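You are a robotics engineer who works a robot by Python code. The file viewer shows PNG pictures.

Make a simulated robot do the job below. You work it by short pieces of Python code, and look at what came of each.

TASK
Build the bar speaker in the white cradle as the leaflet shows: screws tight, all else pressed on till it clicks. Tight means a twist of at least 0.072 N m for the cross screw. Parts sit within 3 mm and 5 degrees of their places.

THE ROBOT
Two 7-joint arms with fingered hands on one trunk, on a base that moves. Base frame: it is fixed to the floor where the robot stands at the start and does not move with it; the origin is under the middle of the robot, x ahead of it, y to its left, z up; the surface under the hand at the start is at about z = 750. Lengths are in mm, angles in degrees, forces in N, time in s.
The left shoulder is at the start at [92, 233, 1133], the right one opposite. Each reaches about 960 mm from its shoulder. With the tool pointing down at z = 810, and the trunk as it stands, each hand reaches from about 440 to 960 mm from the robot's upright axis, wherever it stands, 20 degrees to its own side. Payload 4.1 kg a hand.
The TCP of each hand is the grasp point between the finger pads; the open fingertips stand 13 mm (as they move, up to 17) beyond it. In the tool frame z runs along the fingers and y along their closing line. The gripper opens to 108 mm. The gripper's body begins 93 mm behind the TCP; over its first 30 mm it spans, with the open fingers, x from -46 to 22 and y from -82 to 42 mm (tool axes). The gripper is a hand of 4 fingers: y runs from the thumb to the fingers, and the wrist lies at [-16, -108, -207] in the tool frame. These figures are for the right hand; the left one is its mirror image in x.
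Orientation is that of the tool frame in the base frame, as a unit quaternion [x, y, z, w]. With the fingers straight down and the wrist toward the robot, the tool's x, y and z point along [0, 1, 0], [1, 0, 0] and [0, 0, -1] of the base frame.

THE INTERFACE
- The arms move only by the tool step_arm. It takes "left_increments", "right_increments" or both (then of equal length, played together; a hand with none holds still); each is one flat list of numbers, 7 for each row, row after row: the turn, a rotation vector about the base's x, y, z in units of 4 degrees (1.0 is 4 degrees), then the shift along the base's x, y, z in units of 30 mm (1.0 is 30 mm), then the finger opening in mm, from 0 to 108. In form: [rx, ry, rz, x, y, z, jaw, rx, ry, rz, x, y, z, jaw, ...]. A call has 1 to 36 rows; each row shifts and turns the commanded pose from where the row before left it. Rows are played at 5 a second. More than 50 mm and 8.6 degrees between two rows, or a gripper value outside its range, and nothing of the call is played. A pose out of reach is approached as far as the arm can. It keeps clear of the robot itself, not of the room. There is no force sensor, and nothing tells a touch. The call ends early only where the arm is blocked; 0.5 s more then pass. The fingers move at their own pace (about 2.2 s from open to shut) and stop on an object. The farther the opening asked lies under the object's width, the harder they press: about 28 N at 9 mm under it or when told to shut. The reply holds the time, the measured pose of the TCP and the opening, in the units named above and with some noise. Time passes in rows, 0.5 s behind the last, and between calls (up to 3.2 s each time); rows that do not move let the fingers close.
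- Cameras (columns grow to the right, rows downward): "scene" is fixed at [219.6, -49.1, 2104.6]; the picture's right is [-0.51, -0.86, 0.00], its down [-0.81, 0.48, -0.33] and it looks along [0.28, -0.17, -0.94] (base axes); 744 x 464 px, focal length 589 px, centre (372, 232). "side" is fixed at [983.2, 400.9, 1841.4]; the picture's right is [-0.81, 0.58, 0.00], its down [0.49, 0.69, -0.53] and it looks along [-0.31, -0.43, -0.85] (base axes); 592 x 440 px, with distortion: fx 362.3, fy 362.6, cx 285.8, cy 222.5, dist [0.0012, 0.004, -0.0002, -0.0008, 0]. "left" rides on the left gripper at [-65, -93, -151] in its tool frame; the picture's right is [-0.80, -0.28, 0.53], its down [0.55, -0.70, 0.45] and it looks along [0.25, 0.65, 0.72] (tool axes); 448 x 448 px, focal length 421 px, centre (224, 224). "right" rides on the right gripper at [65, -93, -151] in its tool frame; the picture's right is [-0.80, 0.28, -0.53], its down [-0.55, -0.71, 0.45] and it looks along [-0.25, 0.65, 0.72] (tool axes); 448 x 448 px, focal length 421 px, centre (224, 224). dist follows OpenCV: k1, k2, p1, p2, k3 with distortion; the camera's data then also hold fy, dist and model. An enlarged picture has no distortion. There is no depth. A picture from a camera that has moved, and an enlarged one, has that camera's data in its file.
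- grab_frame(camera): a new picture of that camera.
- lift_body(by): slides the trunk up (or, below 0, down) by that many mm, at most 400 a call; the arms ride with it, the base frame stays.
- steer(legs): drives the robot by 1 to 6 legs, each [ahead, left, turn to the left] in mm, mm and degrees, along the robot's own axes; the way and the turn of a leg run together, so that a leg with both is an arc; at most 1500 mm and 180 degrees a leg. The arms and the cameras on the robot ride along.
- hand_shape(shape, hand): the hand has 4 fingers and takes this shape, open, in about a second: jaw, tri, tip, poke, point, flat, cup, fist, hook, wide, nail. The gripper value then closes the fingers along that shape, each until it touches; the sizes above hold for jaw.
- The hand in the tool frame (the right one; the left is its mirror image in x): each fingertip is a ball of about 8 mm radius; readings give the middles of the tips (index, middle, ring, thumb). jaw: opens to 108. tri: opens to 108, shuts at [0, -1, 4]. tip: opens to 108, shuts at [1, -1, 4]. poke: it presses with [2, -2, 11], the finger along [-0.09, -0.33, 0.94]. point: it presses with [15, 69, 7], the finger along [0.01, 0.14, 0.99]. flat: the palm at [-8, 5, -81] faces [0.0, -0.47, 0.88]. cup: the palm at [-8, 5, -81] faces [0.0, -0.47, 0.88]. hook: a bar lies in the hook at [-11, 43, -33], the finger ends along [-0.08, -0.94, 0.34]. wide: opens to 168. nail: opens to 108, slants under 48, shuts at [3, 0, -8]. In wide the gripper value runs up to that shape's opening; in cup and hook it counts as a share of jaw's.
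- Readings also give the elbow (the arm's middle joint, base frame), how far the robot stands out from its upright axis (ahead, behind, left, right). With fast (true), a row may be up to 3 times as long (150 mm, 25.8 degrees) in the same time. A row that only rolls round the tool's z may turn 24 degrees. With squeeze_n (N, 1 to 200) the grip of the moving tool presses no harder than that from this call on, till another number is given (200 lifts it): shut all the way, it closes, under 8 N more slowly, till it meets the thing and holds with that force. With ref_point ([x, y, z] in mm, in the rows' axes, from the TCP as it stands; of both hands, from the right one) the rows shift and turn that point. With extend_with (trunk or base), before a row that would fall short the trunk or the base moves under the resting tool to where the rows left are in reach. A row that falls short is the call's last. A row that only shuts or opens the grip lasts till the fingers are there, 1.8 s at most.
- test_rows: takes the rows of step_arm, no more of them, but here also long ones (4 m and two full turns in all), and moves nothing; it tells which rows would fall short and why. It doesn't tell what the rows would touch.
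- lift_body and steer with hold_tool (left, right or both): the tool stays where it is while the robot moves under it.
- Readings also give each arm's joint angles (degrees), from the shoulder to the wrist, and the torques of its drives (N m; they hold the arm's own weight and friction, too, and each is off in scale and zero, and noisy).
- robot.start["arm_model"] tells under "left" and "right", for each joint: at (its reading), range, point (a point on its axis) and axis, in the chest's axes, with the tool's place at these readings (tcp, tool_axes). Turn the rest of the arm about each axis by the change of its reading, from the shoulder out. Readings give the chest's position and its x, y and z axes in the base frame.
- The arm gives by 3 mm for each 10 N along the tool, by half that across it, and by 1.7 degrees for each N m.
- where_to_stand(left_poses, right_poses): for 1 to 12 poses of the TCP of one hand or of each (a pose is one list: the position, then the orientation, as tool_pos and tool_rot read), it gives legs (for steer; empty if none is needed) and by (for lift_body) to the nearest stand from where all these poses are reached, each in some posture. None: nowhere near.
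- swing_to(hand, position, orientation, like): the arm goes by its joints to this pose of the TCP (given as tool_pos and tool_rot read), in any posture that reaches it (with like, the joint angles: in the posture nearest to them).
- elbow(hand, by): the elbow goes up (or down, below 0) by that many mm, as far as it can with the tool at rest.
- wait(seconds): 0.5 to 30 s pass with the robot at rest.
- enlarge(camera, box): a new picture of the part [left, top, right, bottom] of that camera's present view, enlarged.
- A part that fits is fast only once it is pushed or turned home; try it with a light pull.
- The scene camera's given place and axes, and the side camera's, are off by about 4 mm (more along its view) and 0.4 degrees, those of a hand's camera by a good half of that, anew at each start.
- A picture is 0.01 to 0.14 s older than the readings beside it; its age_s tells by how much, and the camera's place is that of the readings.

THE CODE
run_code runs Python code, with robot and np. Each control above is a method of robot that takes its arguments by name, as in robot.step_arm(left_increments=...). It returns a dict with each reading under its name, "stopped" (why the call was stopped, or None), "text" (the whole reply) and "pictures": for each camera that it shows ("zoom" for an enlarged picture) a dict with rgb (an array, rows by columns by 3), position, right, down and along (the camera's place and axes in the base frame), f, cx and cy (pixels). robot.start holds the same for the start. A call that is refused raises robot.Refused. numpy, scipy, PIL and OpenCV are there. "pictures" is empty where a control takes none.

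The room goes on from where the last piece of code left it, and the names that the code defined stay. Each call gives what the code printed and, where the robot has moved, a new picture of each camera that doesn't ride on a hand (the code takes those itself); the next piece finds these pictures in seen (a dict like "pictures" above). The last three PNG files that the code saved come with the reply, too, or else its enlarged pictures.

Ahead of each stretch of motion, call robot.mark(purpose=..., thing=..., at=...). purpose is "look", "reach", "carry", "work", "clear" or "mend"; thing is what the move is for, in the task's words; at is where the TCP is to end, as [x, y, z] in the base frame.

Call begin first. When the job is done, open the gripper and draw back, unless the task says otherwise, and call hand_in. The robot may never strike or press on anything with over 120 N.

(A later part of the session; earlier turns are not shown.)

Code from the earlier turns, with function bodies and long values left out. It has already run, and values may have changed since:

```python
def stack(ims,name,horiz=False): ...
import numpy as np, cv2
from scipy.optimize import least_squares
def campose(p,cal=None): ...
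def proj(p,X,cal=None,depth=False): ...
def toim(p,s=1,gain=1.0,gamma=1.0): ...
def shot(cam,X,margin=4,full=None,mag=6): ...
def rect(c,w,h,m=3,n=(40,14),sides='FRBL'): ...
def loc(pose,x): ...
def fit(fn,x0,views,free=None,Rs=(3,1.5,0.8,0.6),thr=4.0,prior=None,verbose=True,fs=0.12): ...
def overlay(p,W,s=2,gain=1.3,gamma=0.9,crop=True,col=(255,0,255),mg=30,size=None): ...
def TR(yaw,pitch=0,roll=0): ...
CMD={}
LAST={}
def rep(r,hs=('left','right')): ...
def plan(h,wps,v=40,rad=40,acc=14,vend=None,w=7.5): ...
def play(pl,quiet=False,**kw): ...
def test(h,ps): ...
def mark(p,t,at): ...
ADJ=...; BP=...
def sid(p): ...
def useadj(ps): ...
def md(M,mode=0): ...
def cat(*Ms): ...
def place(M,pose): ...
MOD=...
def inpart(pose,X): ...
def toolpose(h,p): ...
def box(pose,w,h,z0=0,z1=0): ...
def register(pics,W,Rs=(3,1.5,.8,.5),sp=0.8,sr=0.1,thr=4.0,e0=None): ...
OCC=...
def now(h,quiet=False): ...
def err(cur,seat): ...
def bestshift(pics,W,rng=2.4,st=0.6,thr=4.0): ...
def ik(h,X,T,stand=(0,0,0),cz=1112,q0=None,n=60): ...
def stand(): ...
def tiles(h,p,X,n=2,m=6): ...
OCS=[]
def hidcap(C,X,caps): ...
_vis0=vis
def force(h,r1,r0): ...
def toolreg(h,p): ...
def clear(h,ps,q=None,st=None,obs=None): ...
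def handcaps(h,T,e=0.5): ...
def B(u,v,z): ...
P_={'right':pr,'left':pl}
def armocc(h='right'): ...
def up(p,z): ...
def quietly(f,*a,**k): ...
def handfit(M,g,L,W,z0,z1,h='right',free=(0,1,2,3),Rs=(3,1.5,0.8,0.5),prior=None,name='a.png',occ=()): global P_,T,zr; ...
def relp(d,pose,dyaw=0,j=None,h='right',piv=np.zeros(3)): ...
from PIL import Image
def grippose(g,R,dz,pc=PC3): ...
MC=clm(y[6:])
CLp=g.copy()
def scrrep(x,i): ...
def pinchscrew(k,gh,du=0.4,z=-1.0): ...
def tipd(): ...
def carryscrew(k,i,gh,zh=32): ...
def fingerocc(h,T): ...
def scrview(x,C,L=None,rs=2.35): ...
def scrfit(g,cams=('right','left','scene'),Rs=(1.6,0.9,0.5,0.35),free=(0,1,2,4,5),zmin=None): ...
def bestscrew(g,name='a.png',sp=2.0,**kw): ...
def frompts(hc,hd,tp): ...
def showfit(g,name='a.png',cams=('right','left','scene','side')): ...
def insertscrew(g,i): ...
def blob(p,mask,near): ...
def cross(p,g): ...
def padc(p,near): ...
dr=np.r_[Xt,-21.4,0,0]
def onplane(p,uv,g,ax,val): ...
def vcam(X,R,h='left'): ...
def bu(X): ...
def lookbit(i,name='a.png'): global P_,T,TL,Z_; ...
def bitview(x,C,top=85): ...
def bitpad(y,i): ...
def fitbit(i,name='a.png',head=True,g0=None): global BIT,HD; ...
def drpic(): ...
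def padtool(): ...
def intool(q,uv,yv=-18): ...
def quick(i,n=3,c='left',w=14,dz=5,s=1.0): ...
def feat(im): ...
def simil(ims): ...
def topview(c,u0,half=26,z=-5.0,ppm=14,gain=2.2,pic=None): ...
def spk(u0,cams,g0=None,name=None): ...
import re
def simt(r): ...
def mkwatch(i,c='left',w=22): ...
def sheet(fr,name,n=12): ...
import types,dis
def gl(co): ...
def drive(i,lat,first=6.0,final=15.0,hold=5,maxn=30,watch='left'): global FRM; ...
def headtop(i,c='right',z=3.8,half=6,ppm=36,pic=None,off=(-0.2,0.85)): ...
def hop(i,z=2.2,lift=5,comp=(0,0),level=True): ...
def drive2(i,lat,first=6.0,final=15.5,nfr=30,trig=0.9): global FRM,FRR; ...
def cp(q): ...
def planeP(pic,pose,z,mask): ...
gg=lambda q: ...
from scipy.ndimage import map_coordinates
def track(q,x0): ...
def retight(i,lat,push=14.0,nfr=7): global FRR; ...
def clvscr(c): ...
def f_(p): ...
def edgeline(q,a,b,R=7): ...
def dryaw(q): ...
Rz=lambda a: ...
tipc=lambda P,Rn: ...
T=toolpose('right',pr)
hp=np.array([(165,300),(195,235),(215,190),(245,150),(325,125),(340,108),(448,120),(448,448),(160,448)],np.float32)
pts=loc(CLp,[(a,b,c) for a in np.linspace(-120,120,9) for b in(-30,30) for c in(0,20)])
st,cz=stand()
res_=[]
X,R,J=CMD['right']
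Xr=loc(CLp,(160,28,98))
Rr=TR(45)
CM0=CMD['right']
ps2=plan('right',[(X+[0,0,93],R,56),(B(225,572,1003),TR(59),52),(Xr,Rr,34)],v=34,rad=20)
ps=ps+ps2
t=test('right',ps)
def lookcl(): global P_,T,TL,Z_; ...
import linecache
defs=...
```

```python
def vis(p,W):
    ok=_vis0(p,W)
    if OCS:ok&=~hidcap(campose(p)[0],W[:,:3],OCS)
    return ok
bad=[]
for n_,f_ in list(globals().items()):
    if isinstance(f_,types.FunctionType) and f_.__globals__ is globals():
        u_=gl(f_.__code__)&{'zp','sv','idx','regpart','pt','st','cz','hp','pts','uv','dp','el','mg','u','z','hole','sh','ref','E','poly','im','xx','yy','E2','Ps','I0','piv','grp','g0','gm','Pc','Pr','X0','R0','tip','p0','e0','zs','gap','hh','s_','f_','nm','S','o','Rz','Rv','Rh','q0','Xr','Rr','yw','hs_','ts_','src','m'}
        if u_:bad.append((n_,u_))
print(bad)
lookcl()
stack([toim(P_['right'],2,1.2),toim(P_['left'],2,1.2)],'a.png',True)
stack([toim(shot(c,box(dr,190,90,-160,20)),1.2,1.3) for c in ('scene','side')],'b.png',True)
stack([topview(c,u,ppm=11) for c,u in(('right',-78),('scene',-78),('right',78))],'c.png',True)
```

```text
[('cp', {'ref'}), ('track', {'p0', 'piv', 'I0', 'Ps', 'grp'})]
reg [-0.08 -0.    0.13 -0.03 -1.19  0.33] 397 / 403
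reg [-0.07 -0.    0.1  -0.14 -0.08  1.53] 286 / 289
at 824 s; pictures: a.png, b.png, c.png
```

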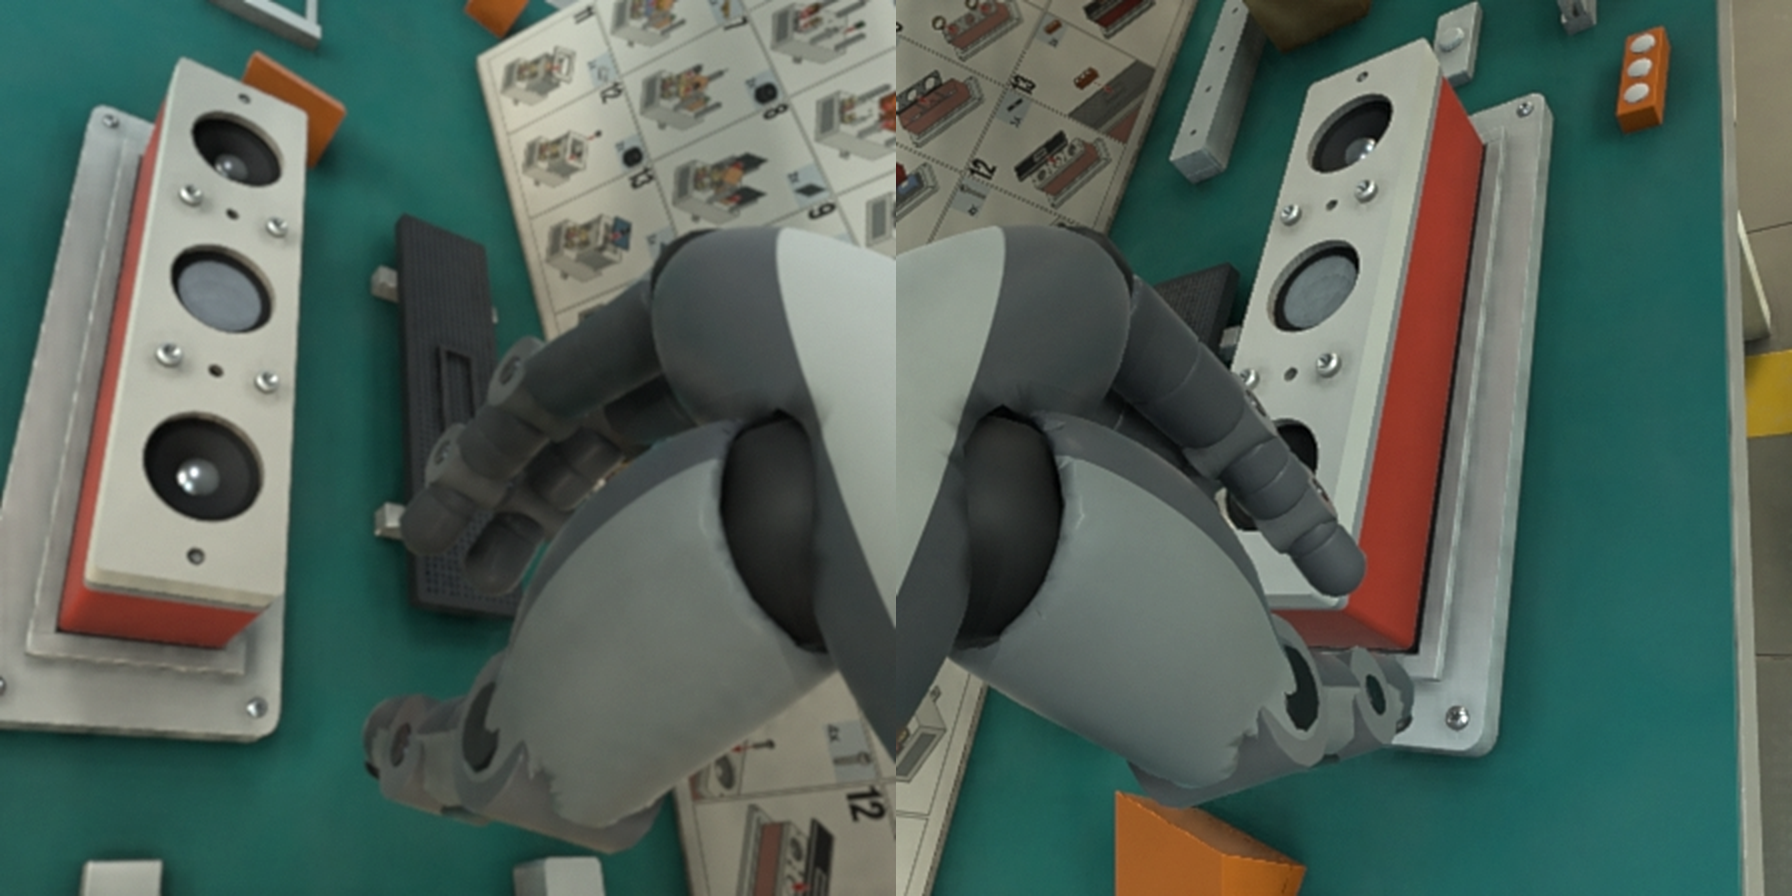

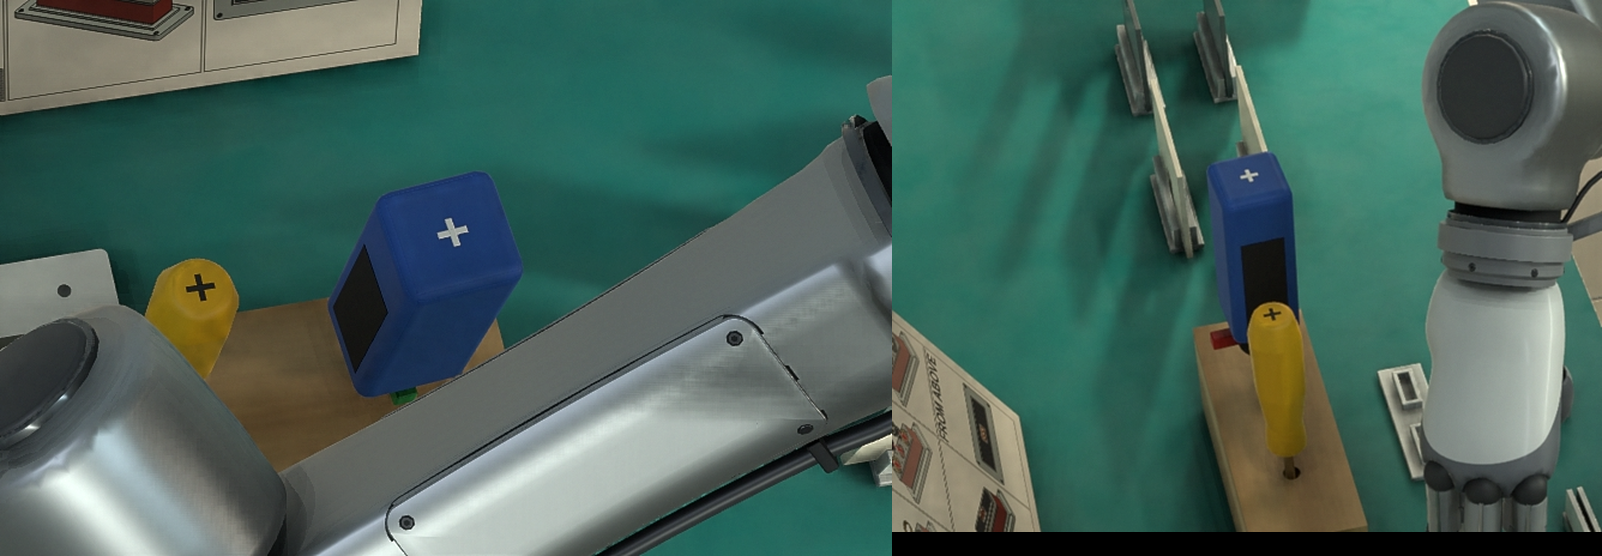

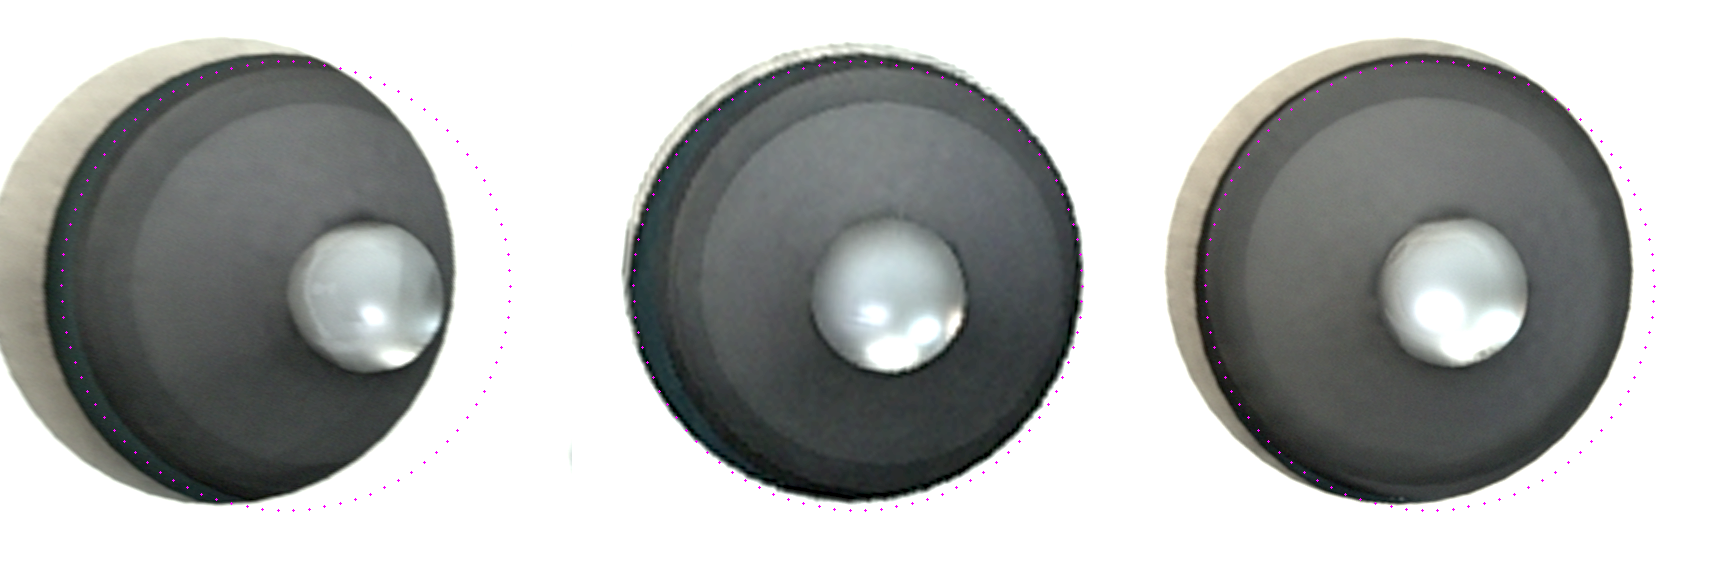

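```python
def conepts(c,u0,r0=16.6,z=-5.6,c0=(0,0),rng=2.2,sign=1):
    g=np.r_[loc(CLp,[u0,0,0]),CLp[3:]];q=shot(c,box(g,46,46,-8,0),full=P_.get(c))
    if c in P_:useadj([q])
    else:
        if c not in FXR or FXR[c][0]!=LAST['t']:
            pics=[shot(c,box(CLp,245,66,-12,2))];OCS[:]=handcaps('left',TL,1)+handcaps('right',T,1)
            e=quietly(register,pics,place(MC,CLp),Rs=(1.5,1.0,0.6),sp=1.5,e0=bestshift(pics,place(MC,CLp),rng=2.4,st=0.6));OCS[:]=[];FXR[c]=(LAST['t'],pics[0])
        q=FXR[c][1]
    im=cv2.GaussianBlur(q['rgb'].astype(np.float64).mean(2),(0,0),0.9);C=inpart(g,campose(q)[0]);o=[];s=np.arange(-rng,rng,0.05)
    for a in np.radians(np.arange(0,360,4)):
        d=np.array([np.cos(a),np.sin(a),0]);P=np.r_[c0,z]+(r0+s)[:,None]*d
        top=P+(C-P)*((0-z)/(C[2]-z))
        if np.hypot(top[:,0],top[:,1]).max()>20.2:continue
        uv=proj(q,loc(g,P));v=map_coordinates(im,(uv[:,::-1]-0.5).T,order=1);gr=-sign*np.gradient(v)/0.05;j=gr.argmax()
        if 3<j<len(s)-4 and gr[j]>4:o.append(uv[j])
    return q,np.array(o),g
FXR={}
def fitcone(u0,cams,c0,r0=16.6,z=-5.6,sign=1):
    D=[conepts(c,u0,r0,z,c0,sign=sign) for c in cams];g=D[0][2]
    def f(x):return np.concatenate([np.hypot(*(onplane(q,uv,g,2,x[2])[:,:2]-x[:2]).T)-x[3] for q,uv,_ in D if len(uv)])
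    s=least_squares(f,np.r_[c0,z,r0],loss='cauchy',f_scale=0.1);print(u0,[len(d[1]) for d in D],s.x.round(2),np.median(np.abs(s.fun)).round(3));return s.x
xl=fitcone(-78,('right','scene','side'),(2.3,0.3));xr=fitcone(78,('right','left','scene','side'),(-0.5,1.0));xp=fitcone(0,('right','left','scene','side'),(0.5,0.3),16.0,-5.5)
```

```text
-78 [45, 57, 44] [ 2.01  0.27 -5.4  16.46] 0.079
78 [61, 45, 87, 40] [-0.62  0.64 -5.55 16.59] 0.1
0 [55, 52, 90, 64] [ 0.57  0.15 -4.86 16.01] 0.051
at 824 s; pictures: 6018_zoom.png, 6020_zoom.png, 6022_zoom.png
```

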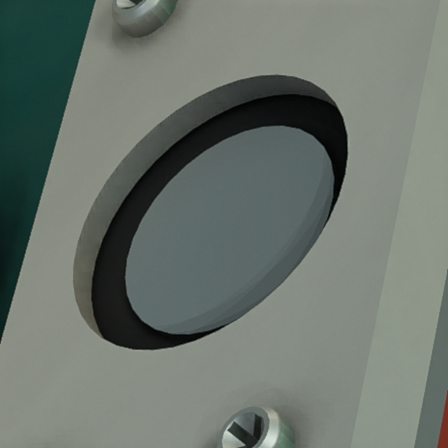

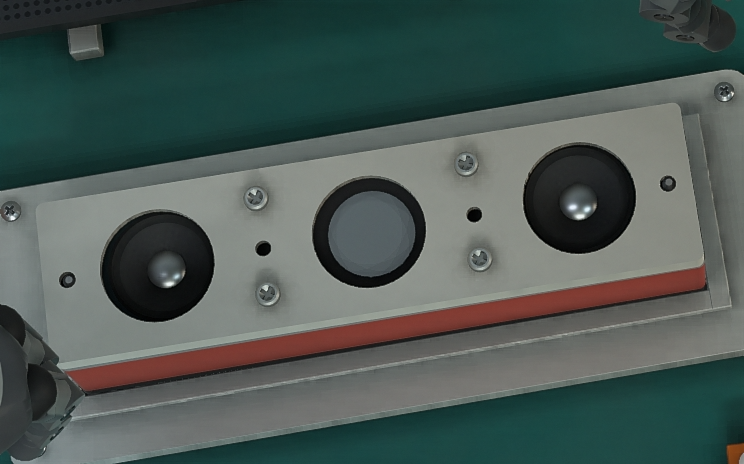

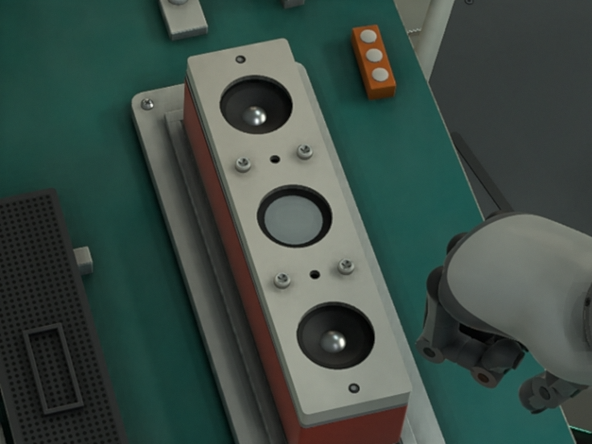

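```python
ims=[]
for b in ([364,160,404,196],[396,155,436,191],[428,150,468,186],[460,145,500,181]):
    q=robot.enlarge(camera='scene',box=b)['pictures']['zoom'];ims.append(toim(q,1.2,1.5))
o=Image.new('RGB',(ims[0].width*2,ims[0].height*2))
for k,i_ in enumerate(ims):o.paste(i_,(ims[0].width*(k%2),ims[0].height*(k//2)))
o.save('a.png')
GR=np.array(BP['grille'],float);print(GR,MOD['grille'].shape)
stack([toim(shot(c,box(GR,250,80,-22,6)),s_,2.0,0.8) for c,s_ in (('scene',1.5),('side',1.3))],'b.png',True)
stack([toim(shot(c,box(GR,250,80,-22,6),full=P_[c]),2,2.0,0.8) for c in ('right','left')],'c.png',True)
```

```text
[ 672.93 -100.39  771.03  -21.38    0.      0.  ] (216, 7)
at 824 s; pictures: a.png, b.png, c.png
```

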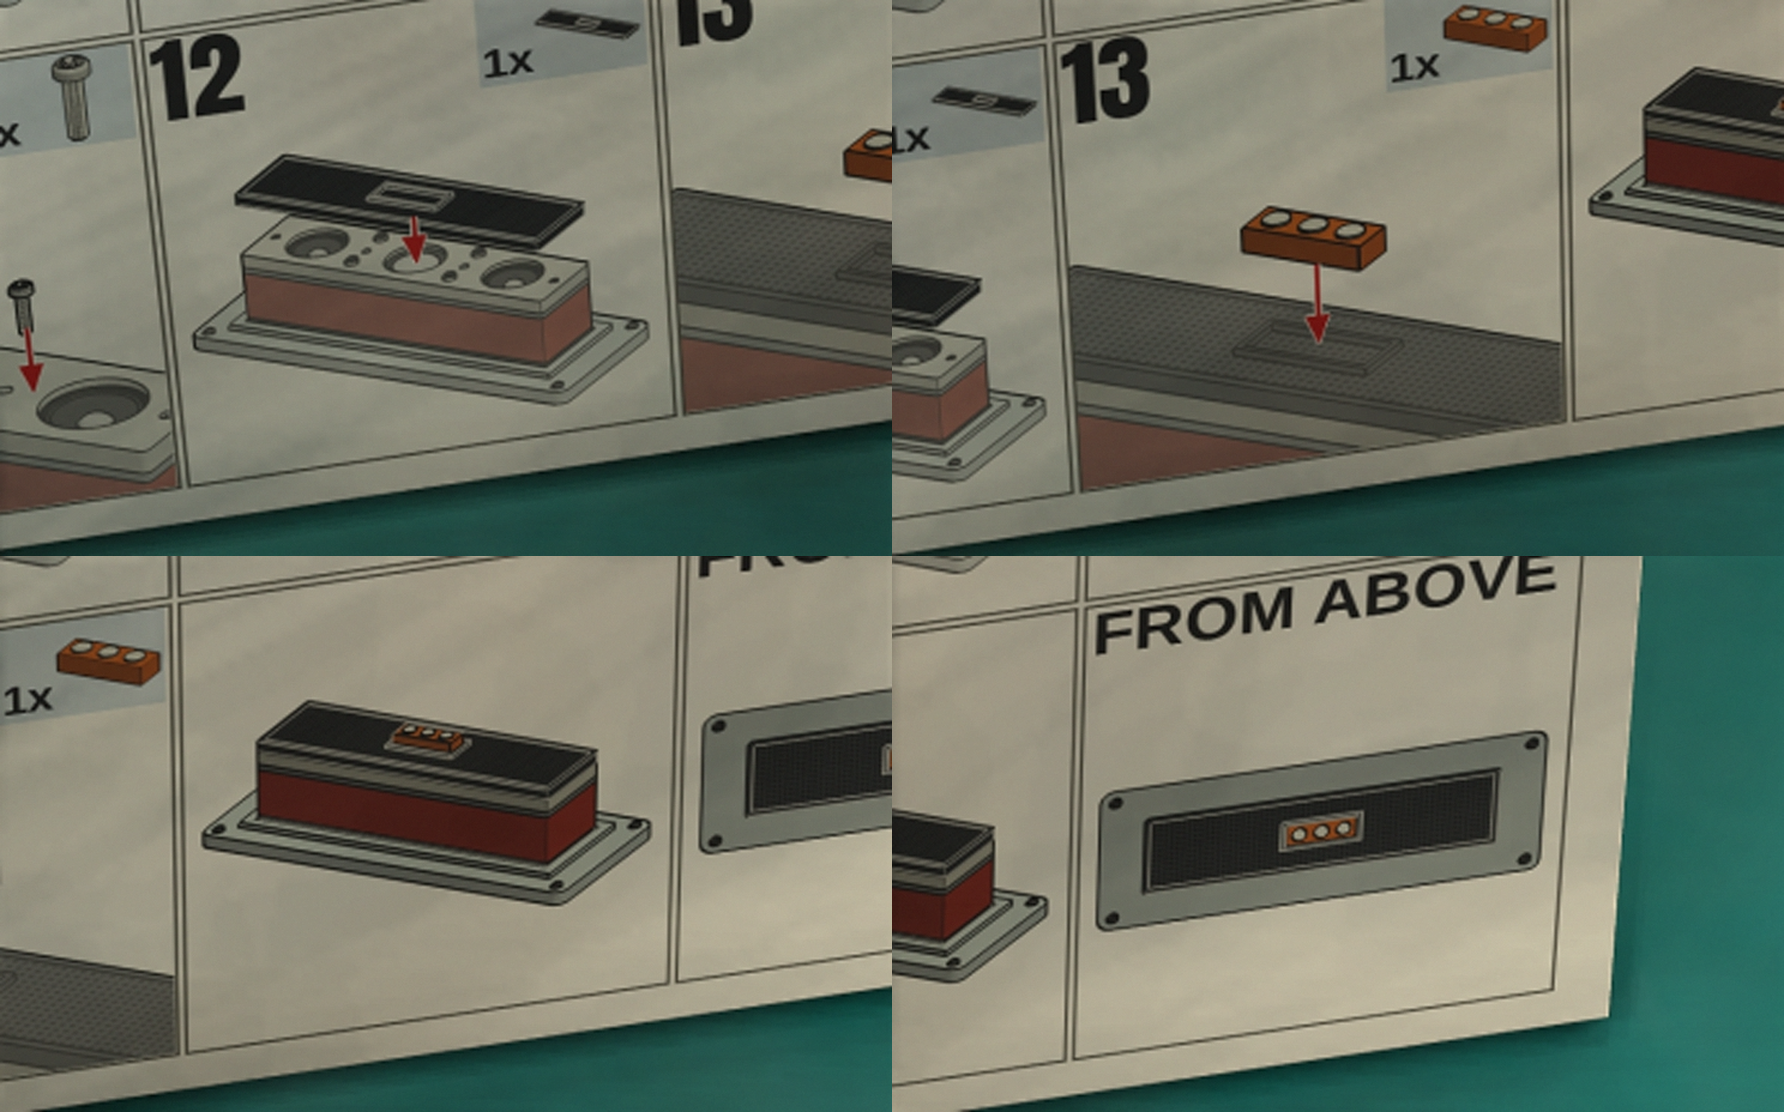

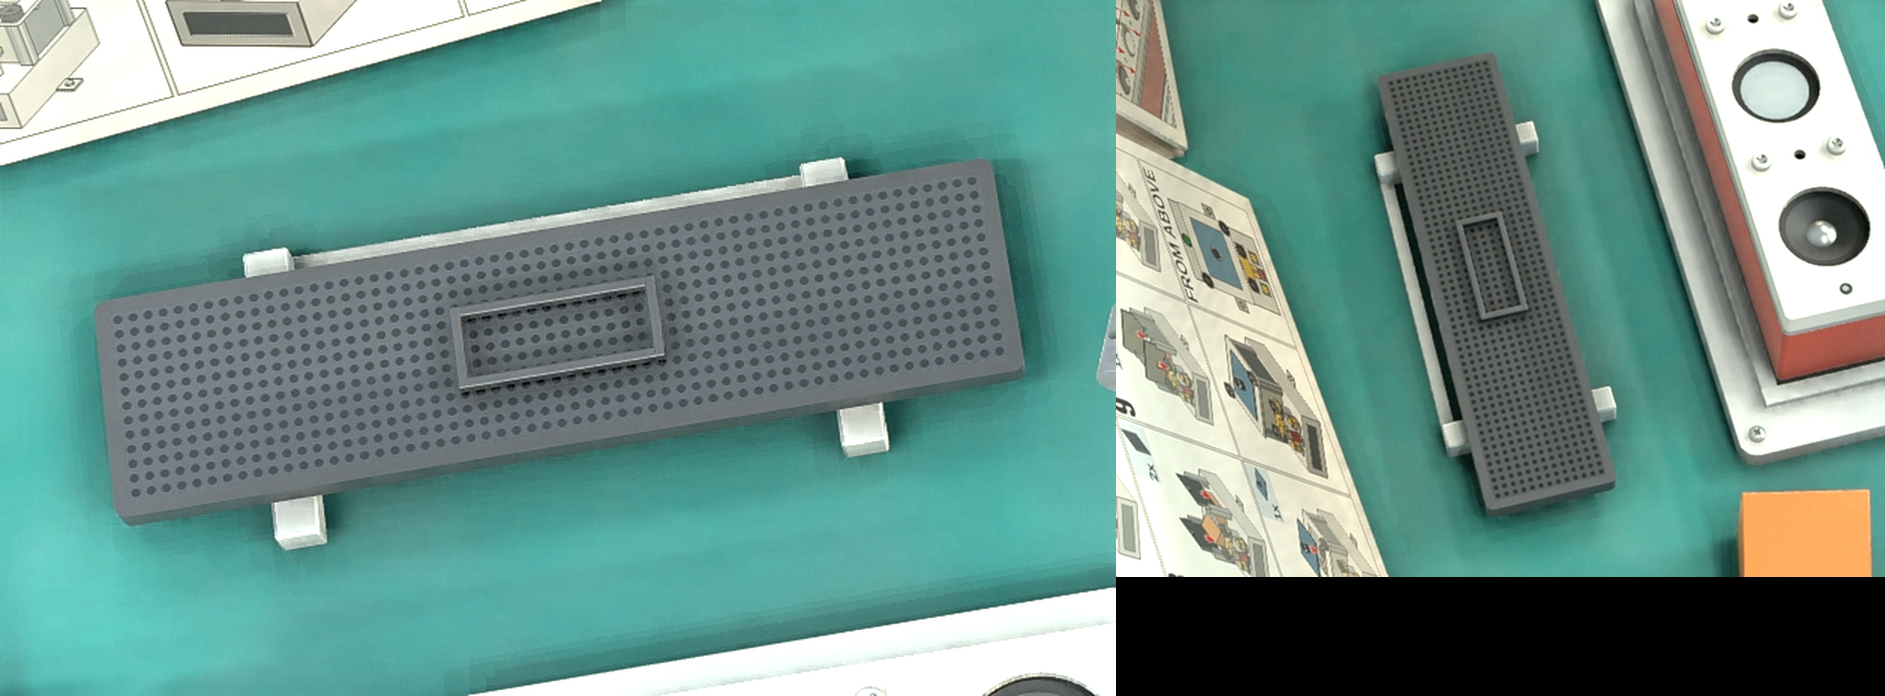

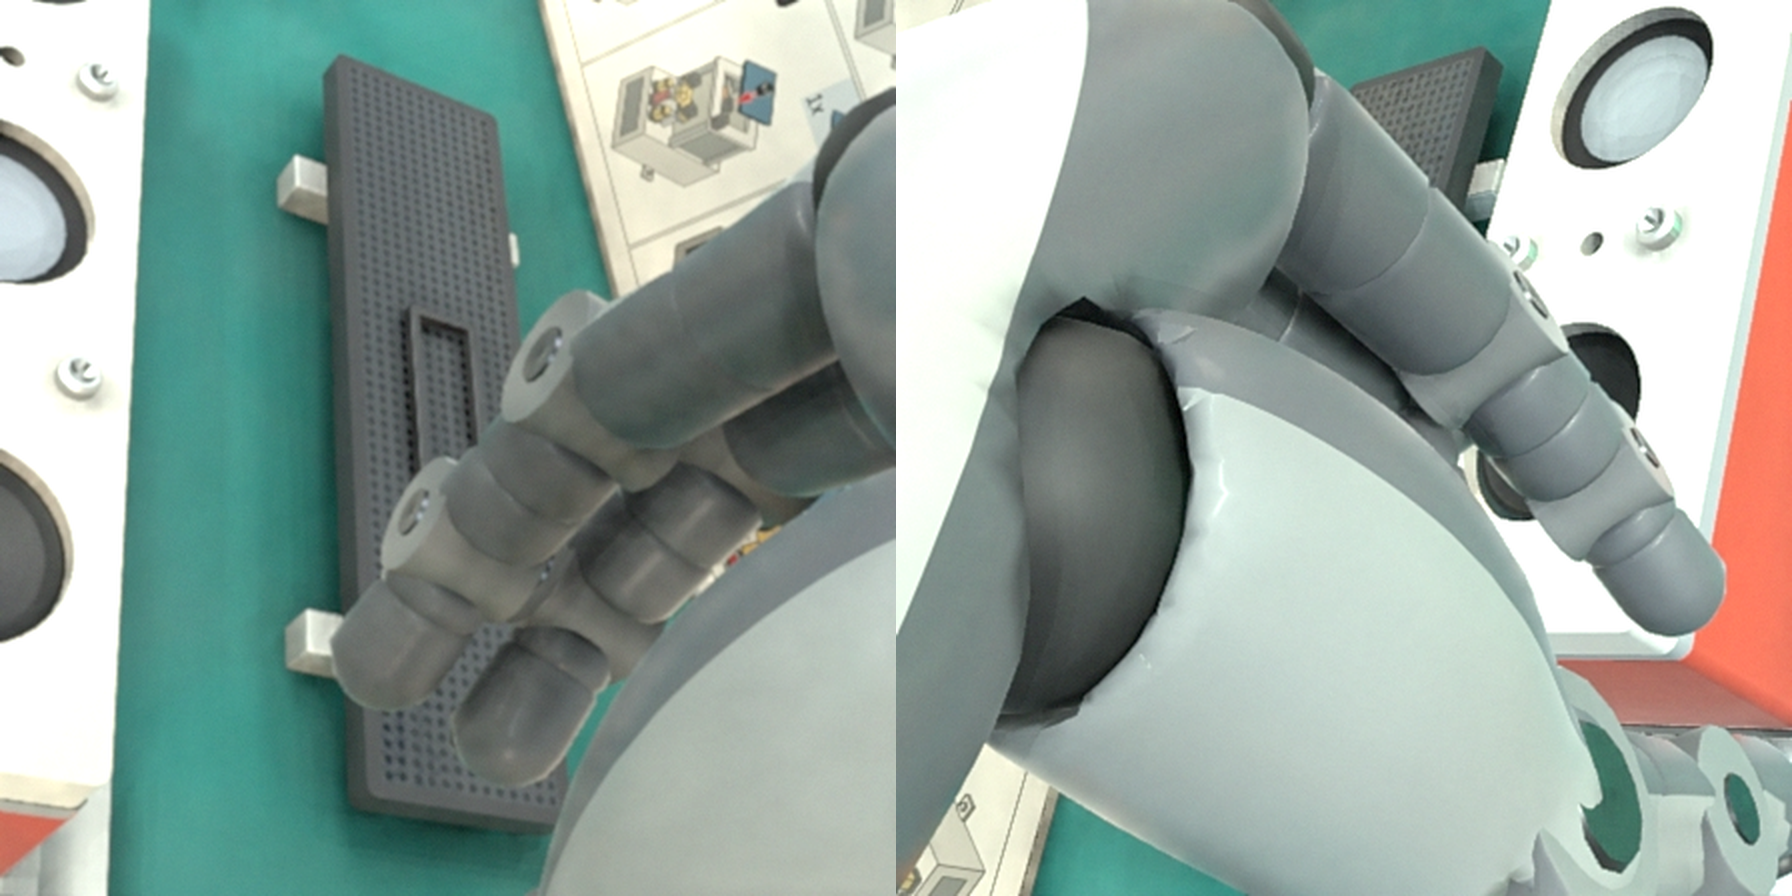

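```python
def grm(a):
    Lo,Wo,hf,Li,Wi,t=a
    return cat(md(rect((0,0,0),240,60,5,(50,16)),0),md(rect((0,0,-t),240,60,5,(50,16)),1),md(rect((0,0,hf),Lo,Wo,2,(18,8)),0),md(rect((0,0,hf),Li,Wi,2,(18,8)),0))
Xb=box(GR,250,80,-22,6)
zr=tiles('right',P_['right'],Xb,3);useadj(zr);fs=[shot('scene',Xb),shot('side',Xb)]
OCS[:]=handcaps('right',T,1);OCC[:]=[]
a0=np.r_[GR,54,22.4,4,49,17.4,9]
y,ms=fit(lambda x,i:place(grm(x[6:]),x[:6]),a0,[zr,fs[0],fs[1]],free=(0,1,2,3,6,7,8,9,10,11),Rs=(2,1.2,0.8,0.5),verbose=False);OCS[:]=[]
print(err(y[:6],GR),y[6:].round(2))
Wg=place(grm(y[6:]),y[:6])
rail=loc(y[:6],[(u,v,z) for u in np.linspace(-70,70,30) for v,z in((37,-14.6),(43,-14.6))])
stack([overlay(q,Wg,s=s_,crop=False,gain=2.0) for q,s_ in((fs[0],1.5),(fs[1],1.3))],'a.png',True)
stack([overlay(q,Wg,s=1.4,crop=False,gain=2.0) for q in zr[:3]],'b.png',True)
```

```text
[ 0.03 -0.15  0.15  0.02  0.    0.  ] [54.35 22.49  3.32 49.19 17.06  8.94]
at 824 s; pictures: a.png, b.png
```

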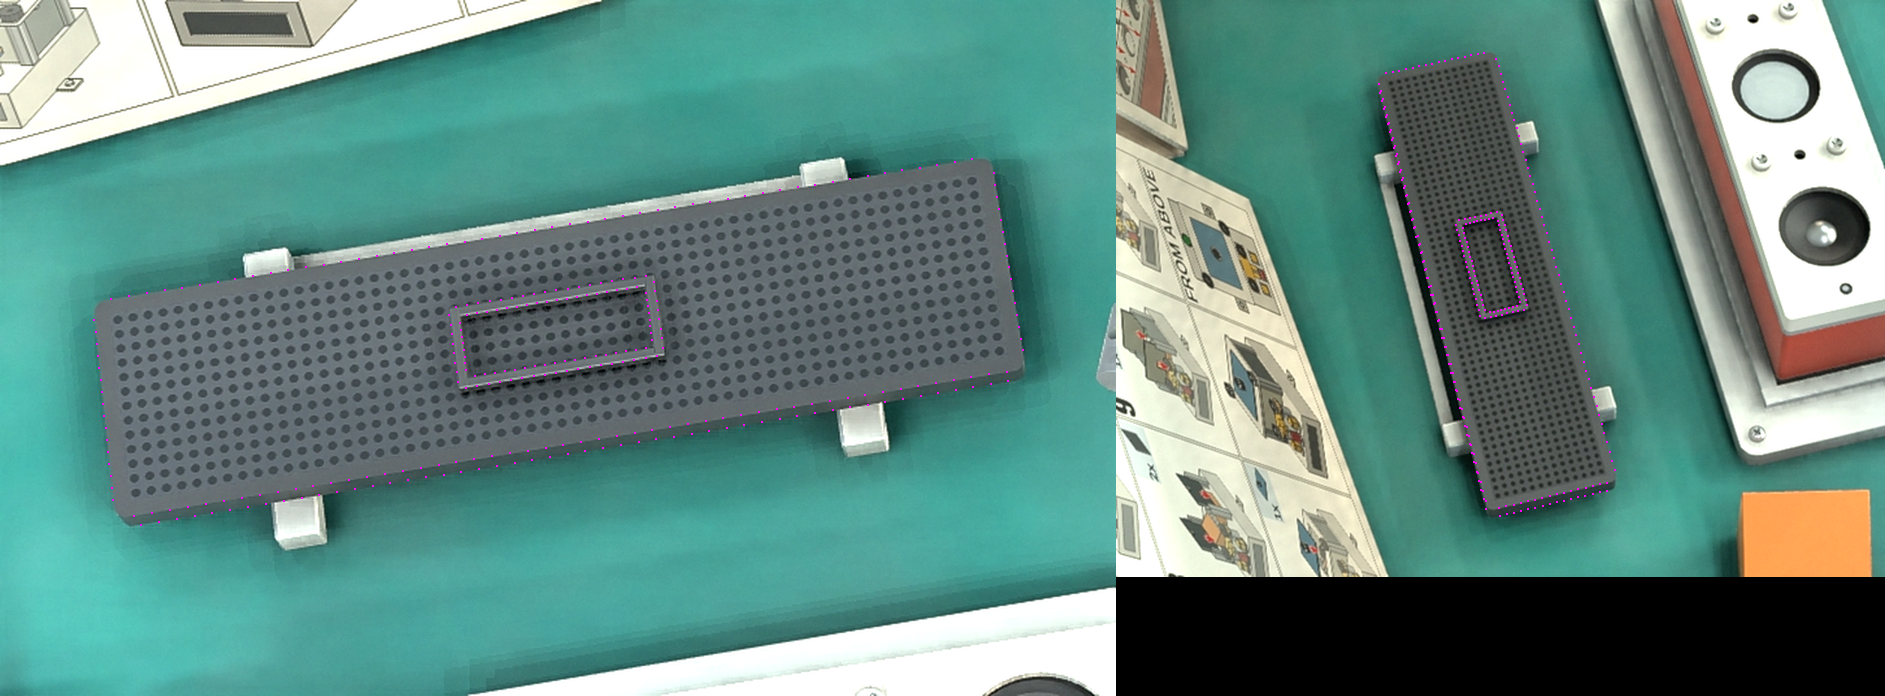

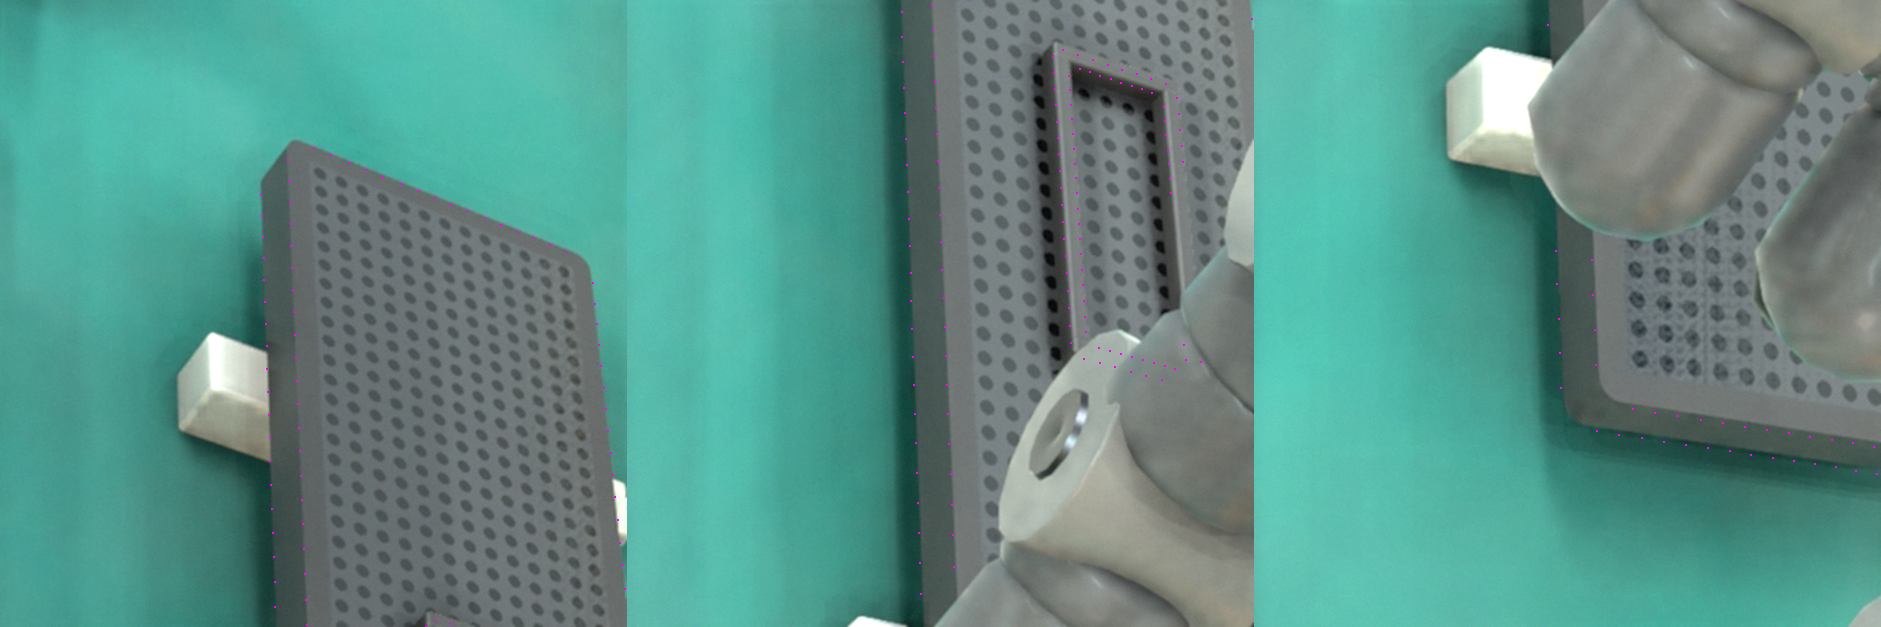

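```python
GR=y[:6].copy();MG=grm([54.4,22.4,3.7,49.3,17.3,9.0])
Rg=TR(-21.4,0,0);PCg=np.array([2,-0.5,3.6])
Xh=grippose(GR,Rg,12,PCg);Xp=grippose(up(CLp,9),Rg,-2.5,PCg)
X,R,J=CMD['left']
ps=plan('left',[(B(-200,600,885),TR(-42),76),(Xh+[0,0,42],Rg,72),(Xh,Rg,72)],v=35,rad=35,vend=4)
for p in ps: print(bu(p[0]).round(1),round(np.degrees(np.arctan2(p[1][1,1],p[1][0,1])),1),round(p[2],1))
full=ps+[(Xh-[0,0,15],Rg,72),(Xh+[0,0,95],Rg,72),(Xp+[0,0,30],Rg,72),(Xp,Rg,72),(Xp-[0,0,15],Rg,72)]
print(test('left',full));q=clear('left',ps);clear('left',full[-5:],q=q)
print(vcam(Xp,Rg,'left')(box(up(CLp,9),240,60,0,0)[::2]))
for yw in (-21.4,):
    print(ik('left',Xp,Rg,*stand(),q0=q,n=30)[1:3])
```

```text
[-258.2  458.4  870.5] -77.4 21.0
[-249.8  479.   872.6] -72.3 29.0
[-239.1  504.9  875.3] -65.8 39.1
[-228.4  530.8  877.9] -59.3 49.1
[-217.7  556.7  880.6] -52.8 59.2
[-206.8  582.2  882. ] -46.3 69.3
[-194.1  605.4  876.2] -39.9 75.6
[-178.9  626.6  861.5] -33.4 74.3
[-163.5  646.2  844.2] -27.0 73.1
[-153.   659.5  828.1] -21.8 72.1
[-149.8  663.6  808.4] -21.4 72.0
[-149.8  663.6  794.2] -21.4 72.0
[-149.8  663.6  786.8] -21.4 72.0
every row is in reach
left fingertips at the last pose, as now bent (base frame): [[541.0, -84.0, 821.0], [526.0, -68.0, 876.0], [528.0, -49.0, 885.0], [510.0, -71.0, 821.0]]
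clear {'yellow': (276, 4, 11), 'blue': (353, 4, 10), 'leaf1': (58, 5, 12), 'leaf2': (131, 5, 12)} q [ 65.  56. -84. 100.  41. -48.  67.] err 0.0 margin 44 elbow [ 382.  218. 1082.]
clear {'yellow': (276, 4, 0), 'blue': (353, 4, 0), 'leaf1': (54, 5, 0), 'leaf2': (129, 5, 0)} q [ 58.  69. -81. 131.  30. -61.  79.] err 0.0 margin 13 elbow [ 325.  295. 1099.]
(array([[ 40., 494.],
       [ 40., 374.],
       [550., 211.],
       [438., 111.]]), array([198., 236., 136., 175.]))
(np.float64(2.842170943040401e-14), np.float64(12.111073767986596))
at 824 s; pictures: scene, side
```

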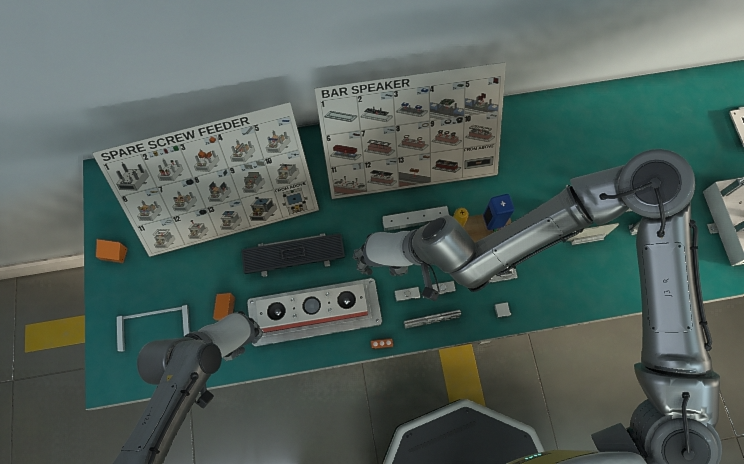

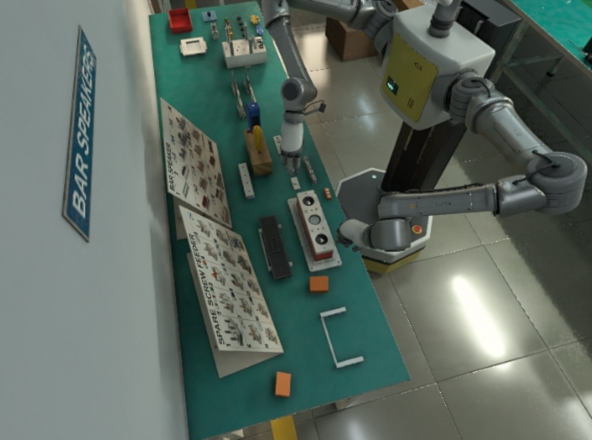

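```python
mark('reach','grille',Xh-[0,0,14])
r=robot.hand_shape(shape='tri',hand='left');rep(r,());CMD['left']=(*CMD['left'][:2],108)
ps=plan('left',[(B(-200,600,885),TR(-42),84),(Xh+[0,0,42],Rg,72),(Xh,Rg,72)],v=35,rad=35,vend=4)
t=test('left',ps);assert str(t).startswith('every row'),t
r=play({'left':ps},True);r0=dict(LAST)
g=handfit(MG,GR,250,70,-12,5,h='left',free=(0,1,2,3),Rs=(4,2,1,0.5))
```

```text
[672.69 -99.86 771.11 -21.25   0.     0.  ] inliers [(130, 368, 0.09)]
moved [-0.44 -0.26 -0.07  0.12  0.    0.  ]
tips in part [[12.0, 44.2, 10.1], [-5.7, 44.5, 10.7], [-24.1, -7.1, 74.4], [-2.4, -44.0, 11.5]]
at 828 s; pictures: scene, side, a.png
```

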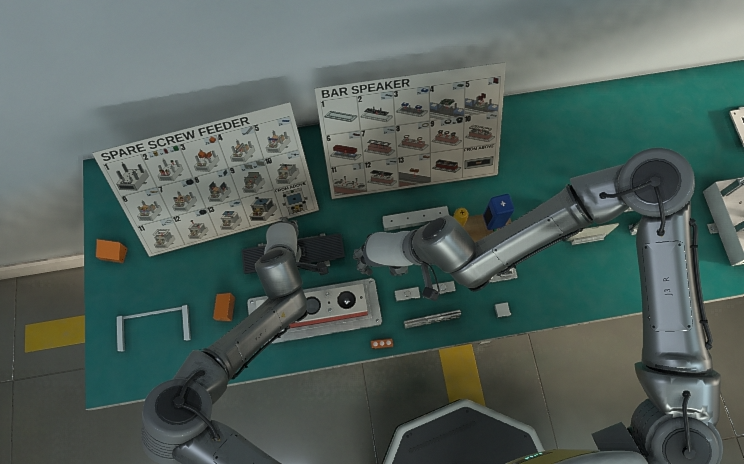

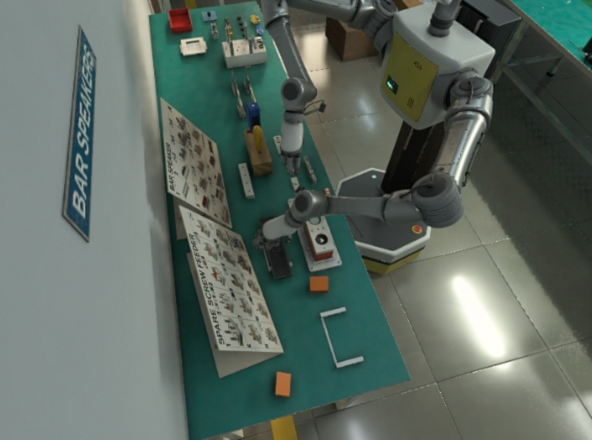

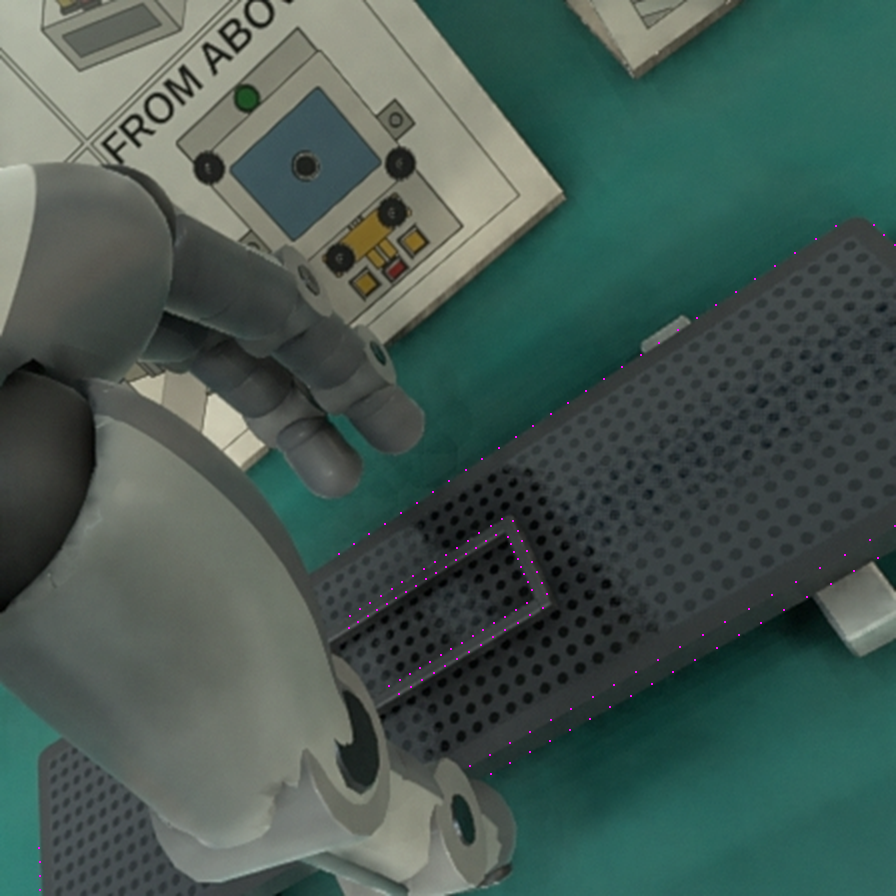

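```python
w=relp([1.3,-0.7,-13.6],g,j=66,h='left')
ps=plan('left',[w],v=7,vend=2.5);print(len(ps))
r=play({'left':ps},True);print(force('left',LAST,r0))
g=handfit(MG,g,250,70,-12,5,h='left',free=(0,1,2,3),Rs=(2,1,0.5),name=None)
```

```text
3
[-0.46 -2.29  1.58]
[674.21 -99.6  771.13 -21.31   0.     0.  ] inliers [(108, 368, 0.07)]
moved [-0.79  1.32  0.02 -0.07  0.    0.  ]
tips in part [[13.6, 39.6, -1.4], [-4.2, 40.4, -1.6], [-22.4, -8.5, 61.8], [0.5, -40.2, -0.4]]
at 829 s; pictures: scene, side, 6068_zoom.png, 6069_zoom.png, 6070_zoom.png
```

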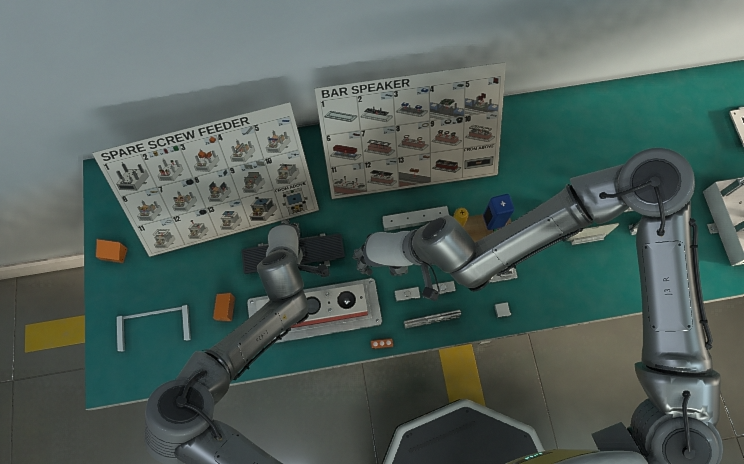

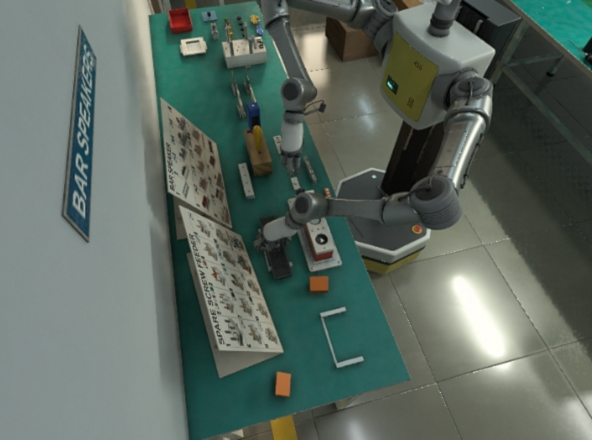

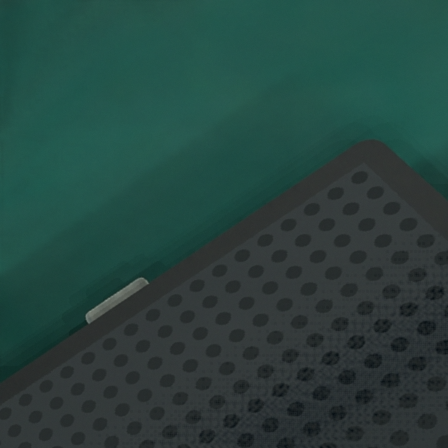

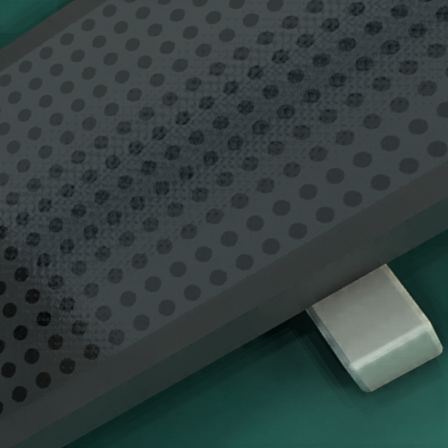

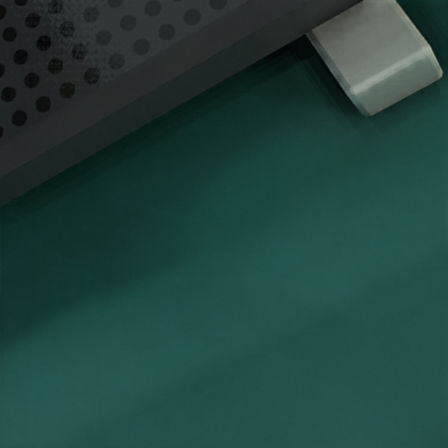

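```python
g=handfit(MG,g,250,70,-12,5,h='left',free=(0,1,2,3,4,5),Rs=(1.5,1,0.5,0.35),name='a.png')
g2=handfit(MG,np.r_[g[:4],0,0],250,70,-12,5,h='left',free=(0,1,2,3),Rs=(1.5,1,0.5,0.35),name=None)
print(T[0],CMD['left'][0])
pr=now('right',True)
q=shot('right',box(g,60,110,-22,20),full=pr);toim(q,2,1.6).save('b.png')
```

```text
[674.29 -99.71 770.91 -21.28   0.37   0.09] inliers [(113, 368, 0.05)]
moved [ 0.07  0.11 -0.22  0.04  0.37  0.09]
tips in part [[13.6, 39.4, -1.5], [-4.2, 40.2, -1.6], [-22.6, -8.1, 62.0], [0.4, -40.3, 0.1]]
[674.18 -99.6  771.12 -21.29   0.     0.  ] inliers [(115, 368, 0.09)]
moved [-0.06 -0.13  0.21 -0.01  0.    0.  ]
tips in part [[13.7, 39.6, -1.4], [-4.1, 40.4, -1.6], [-22.4, -8.4, 61.8], [0.4, -40.1, -0.4]]
[ 672.66 -103.89  773.2 ] [ 671.39 -103.37  773.18]
at 829 s; pictures: a.png, b.png
```

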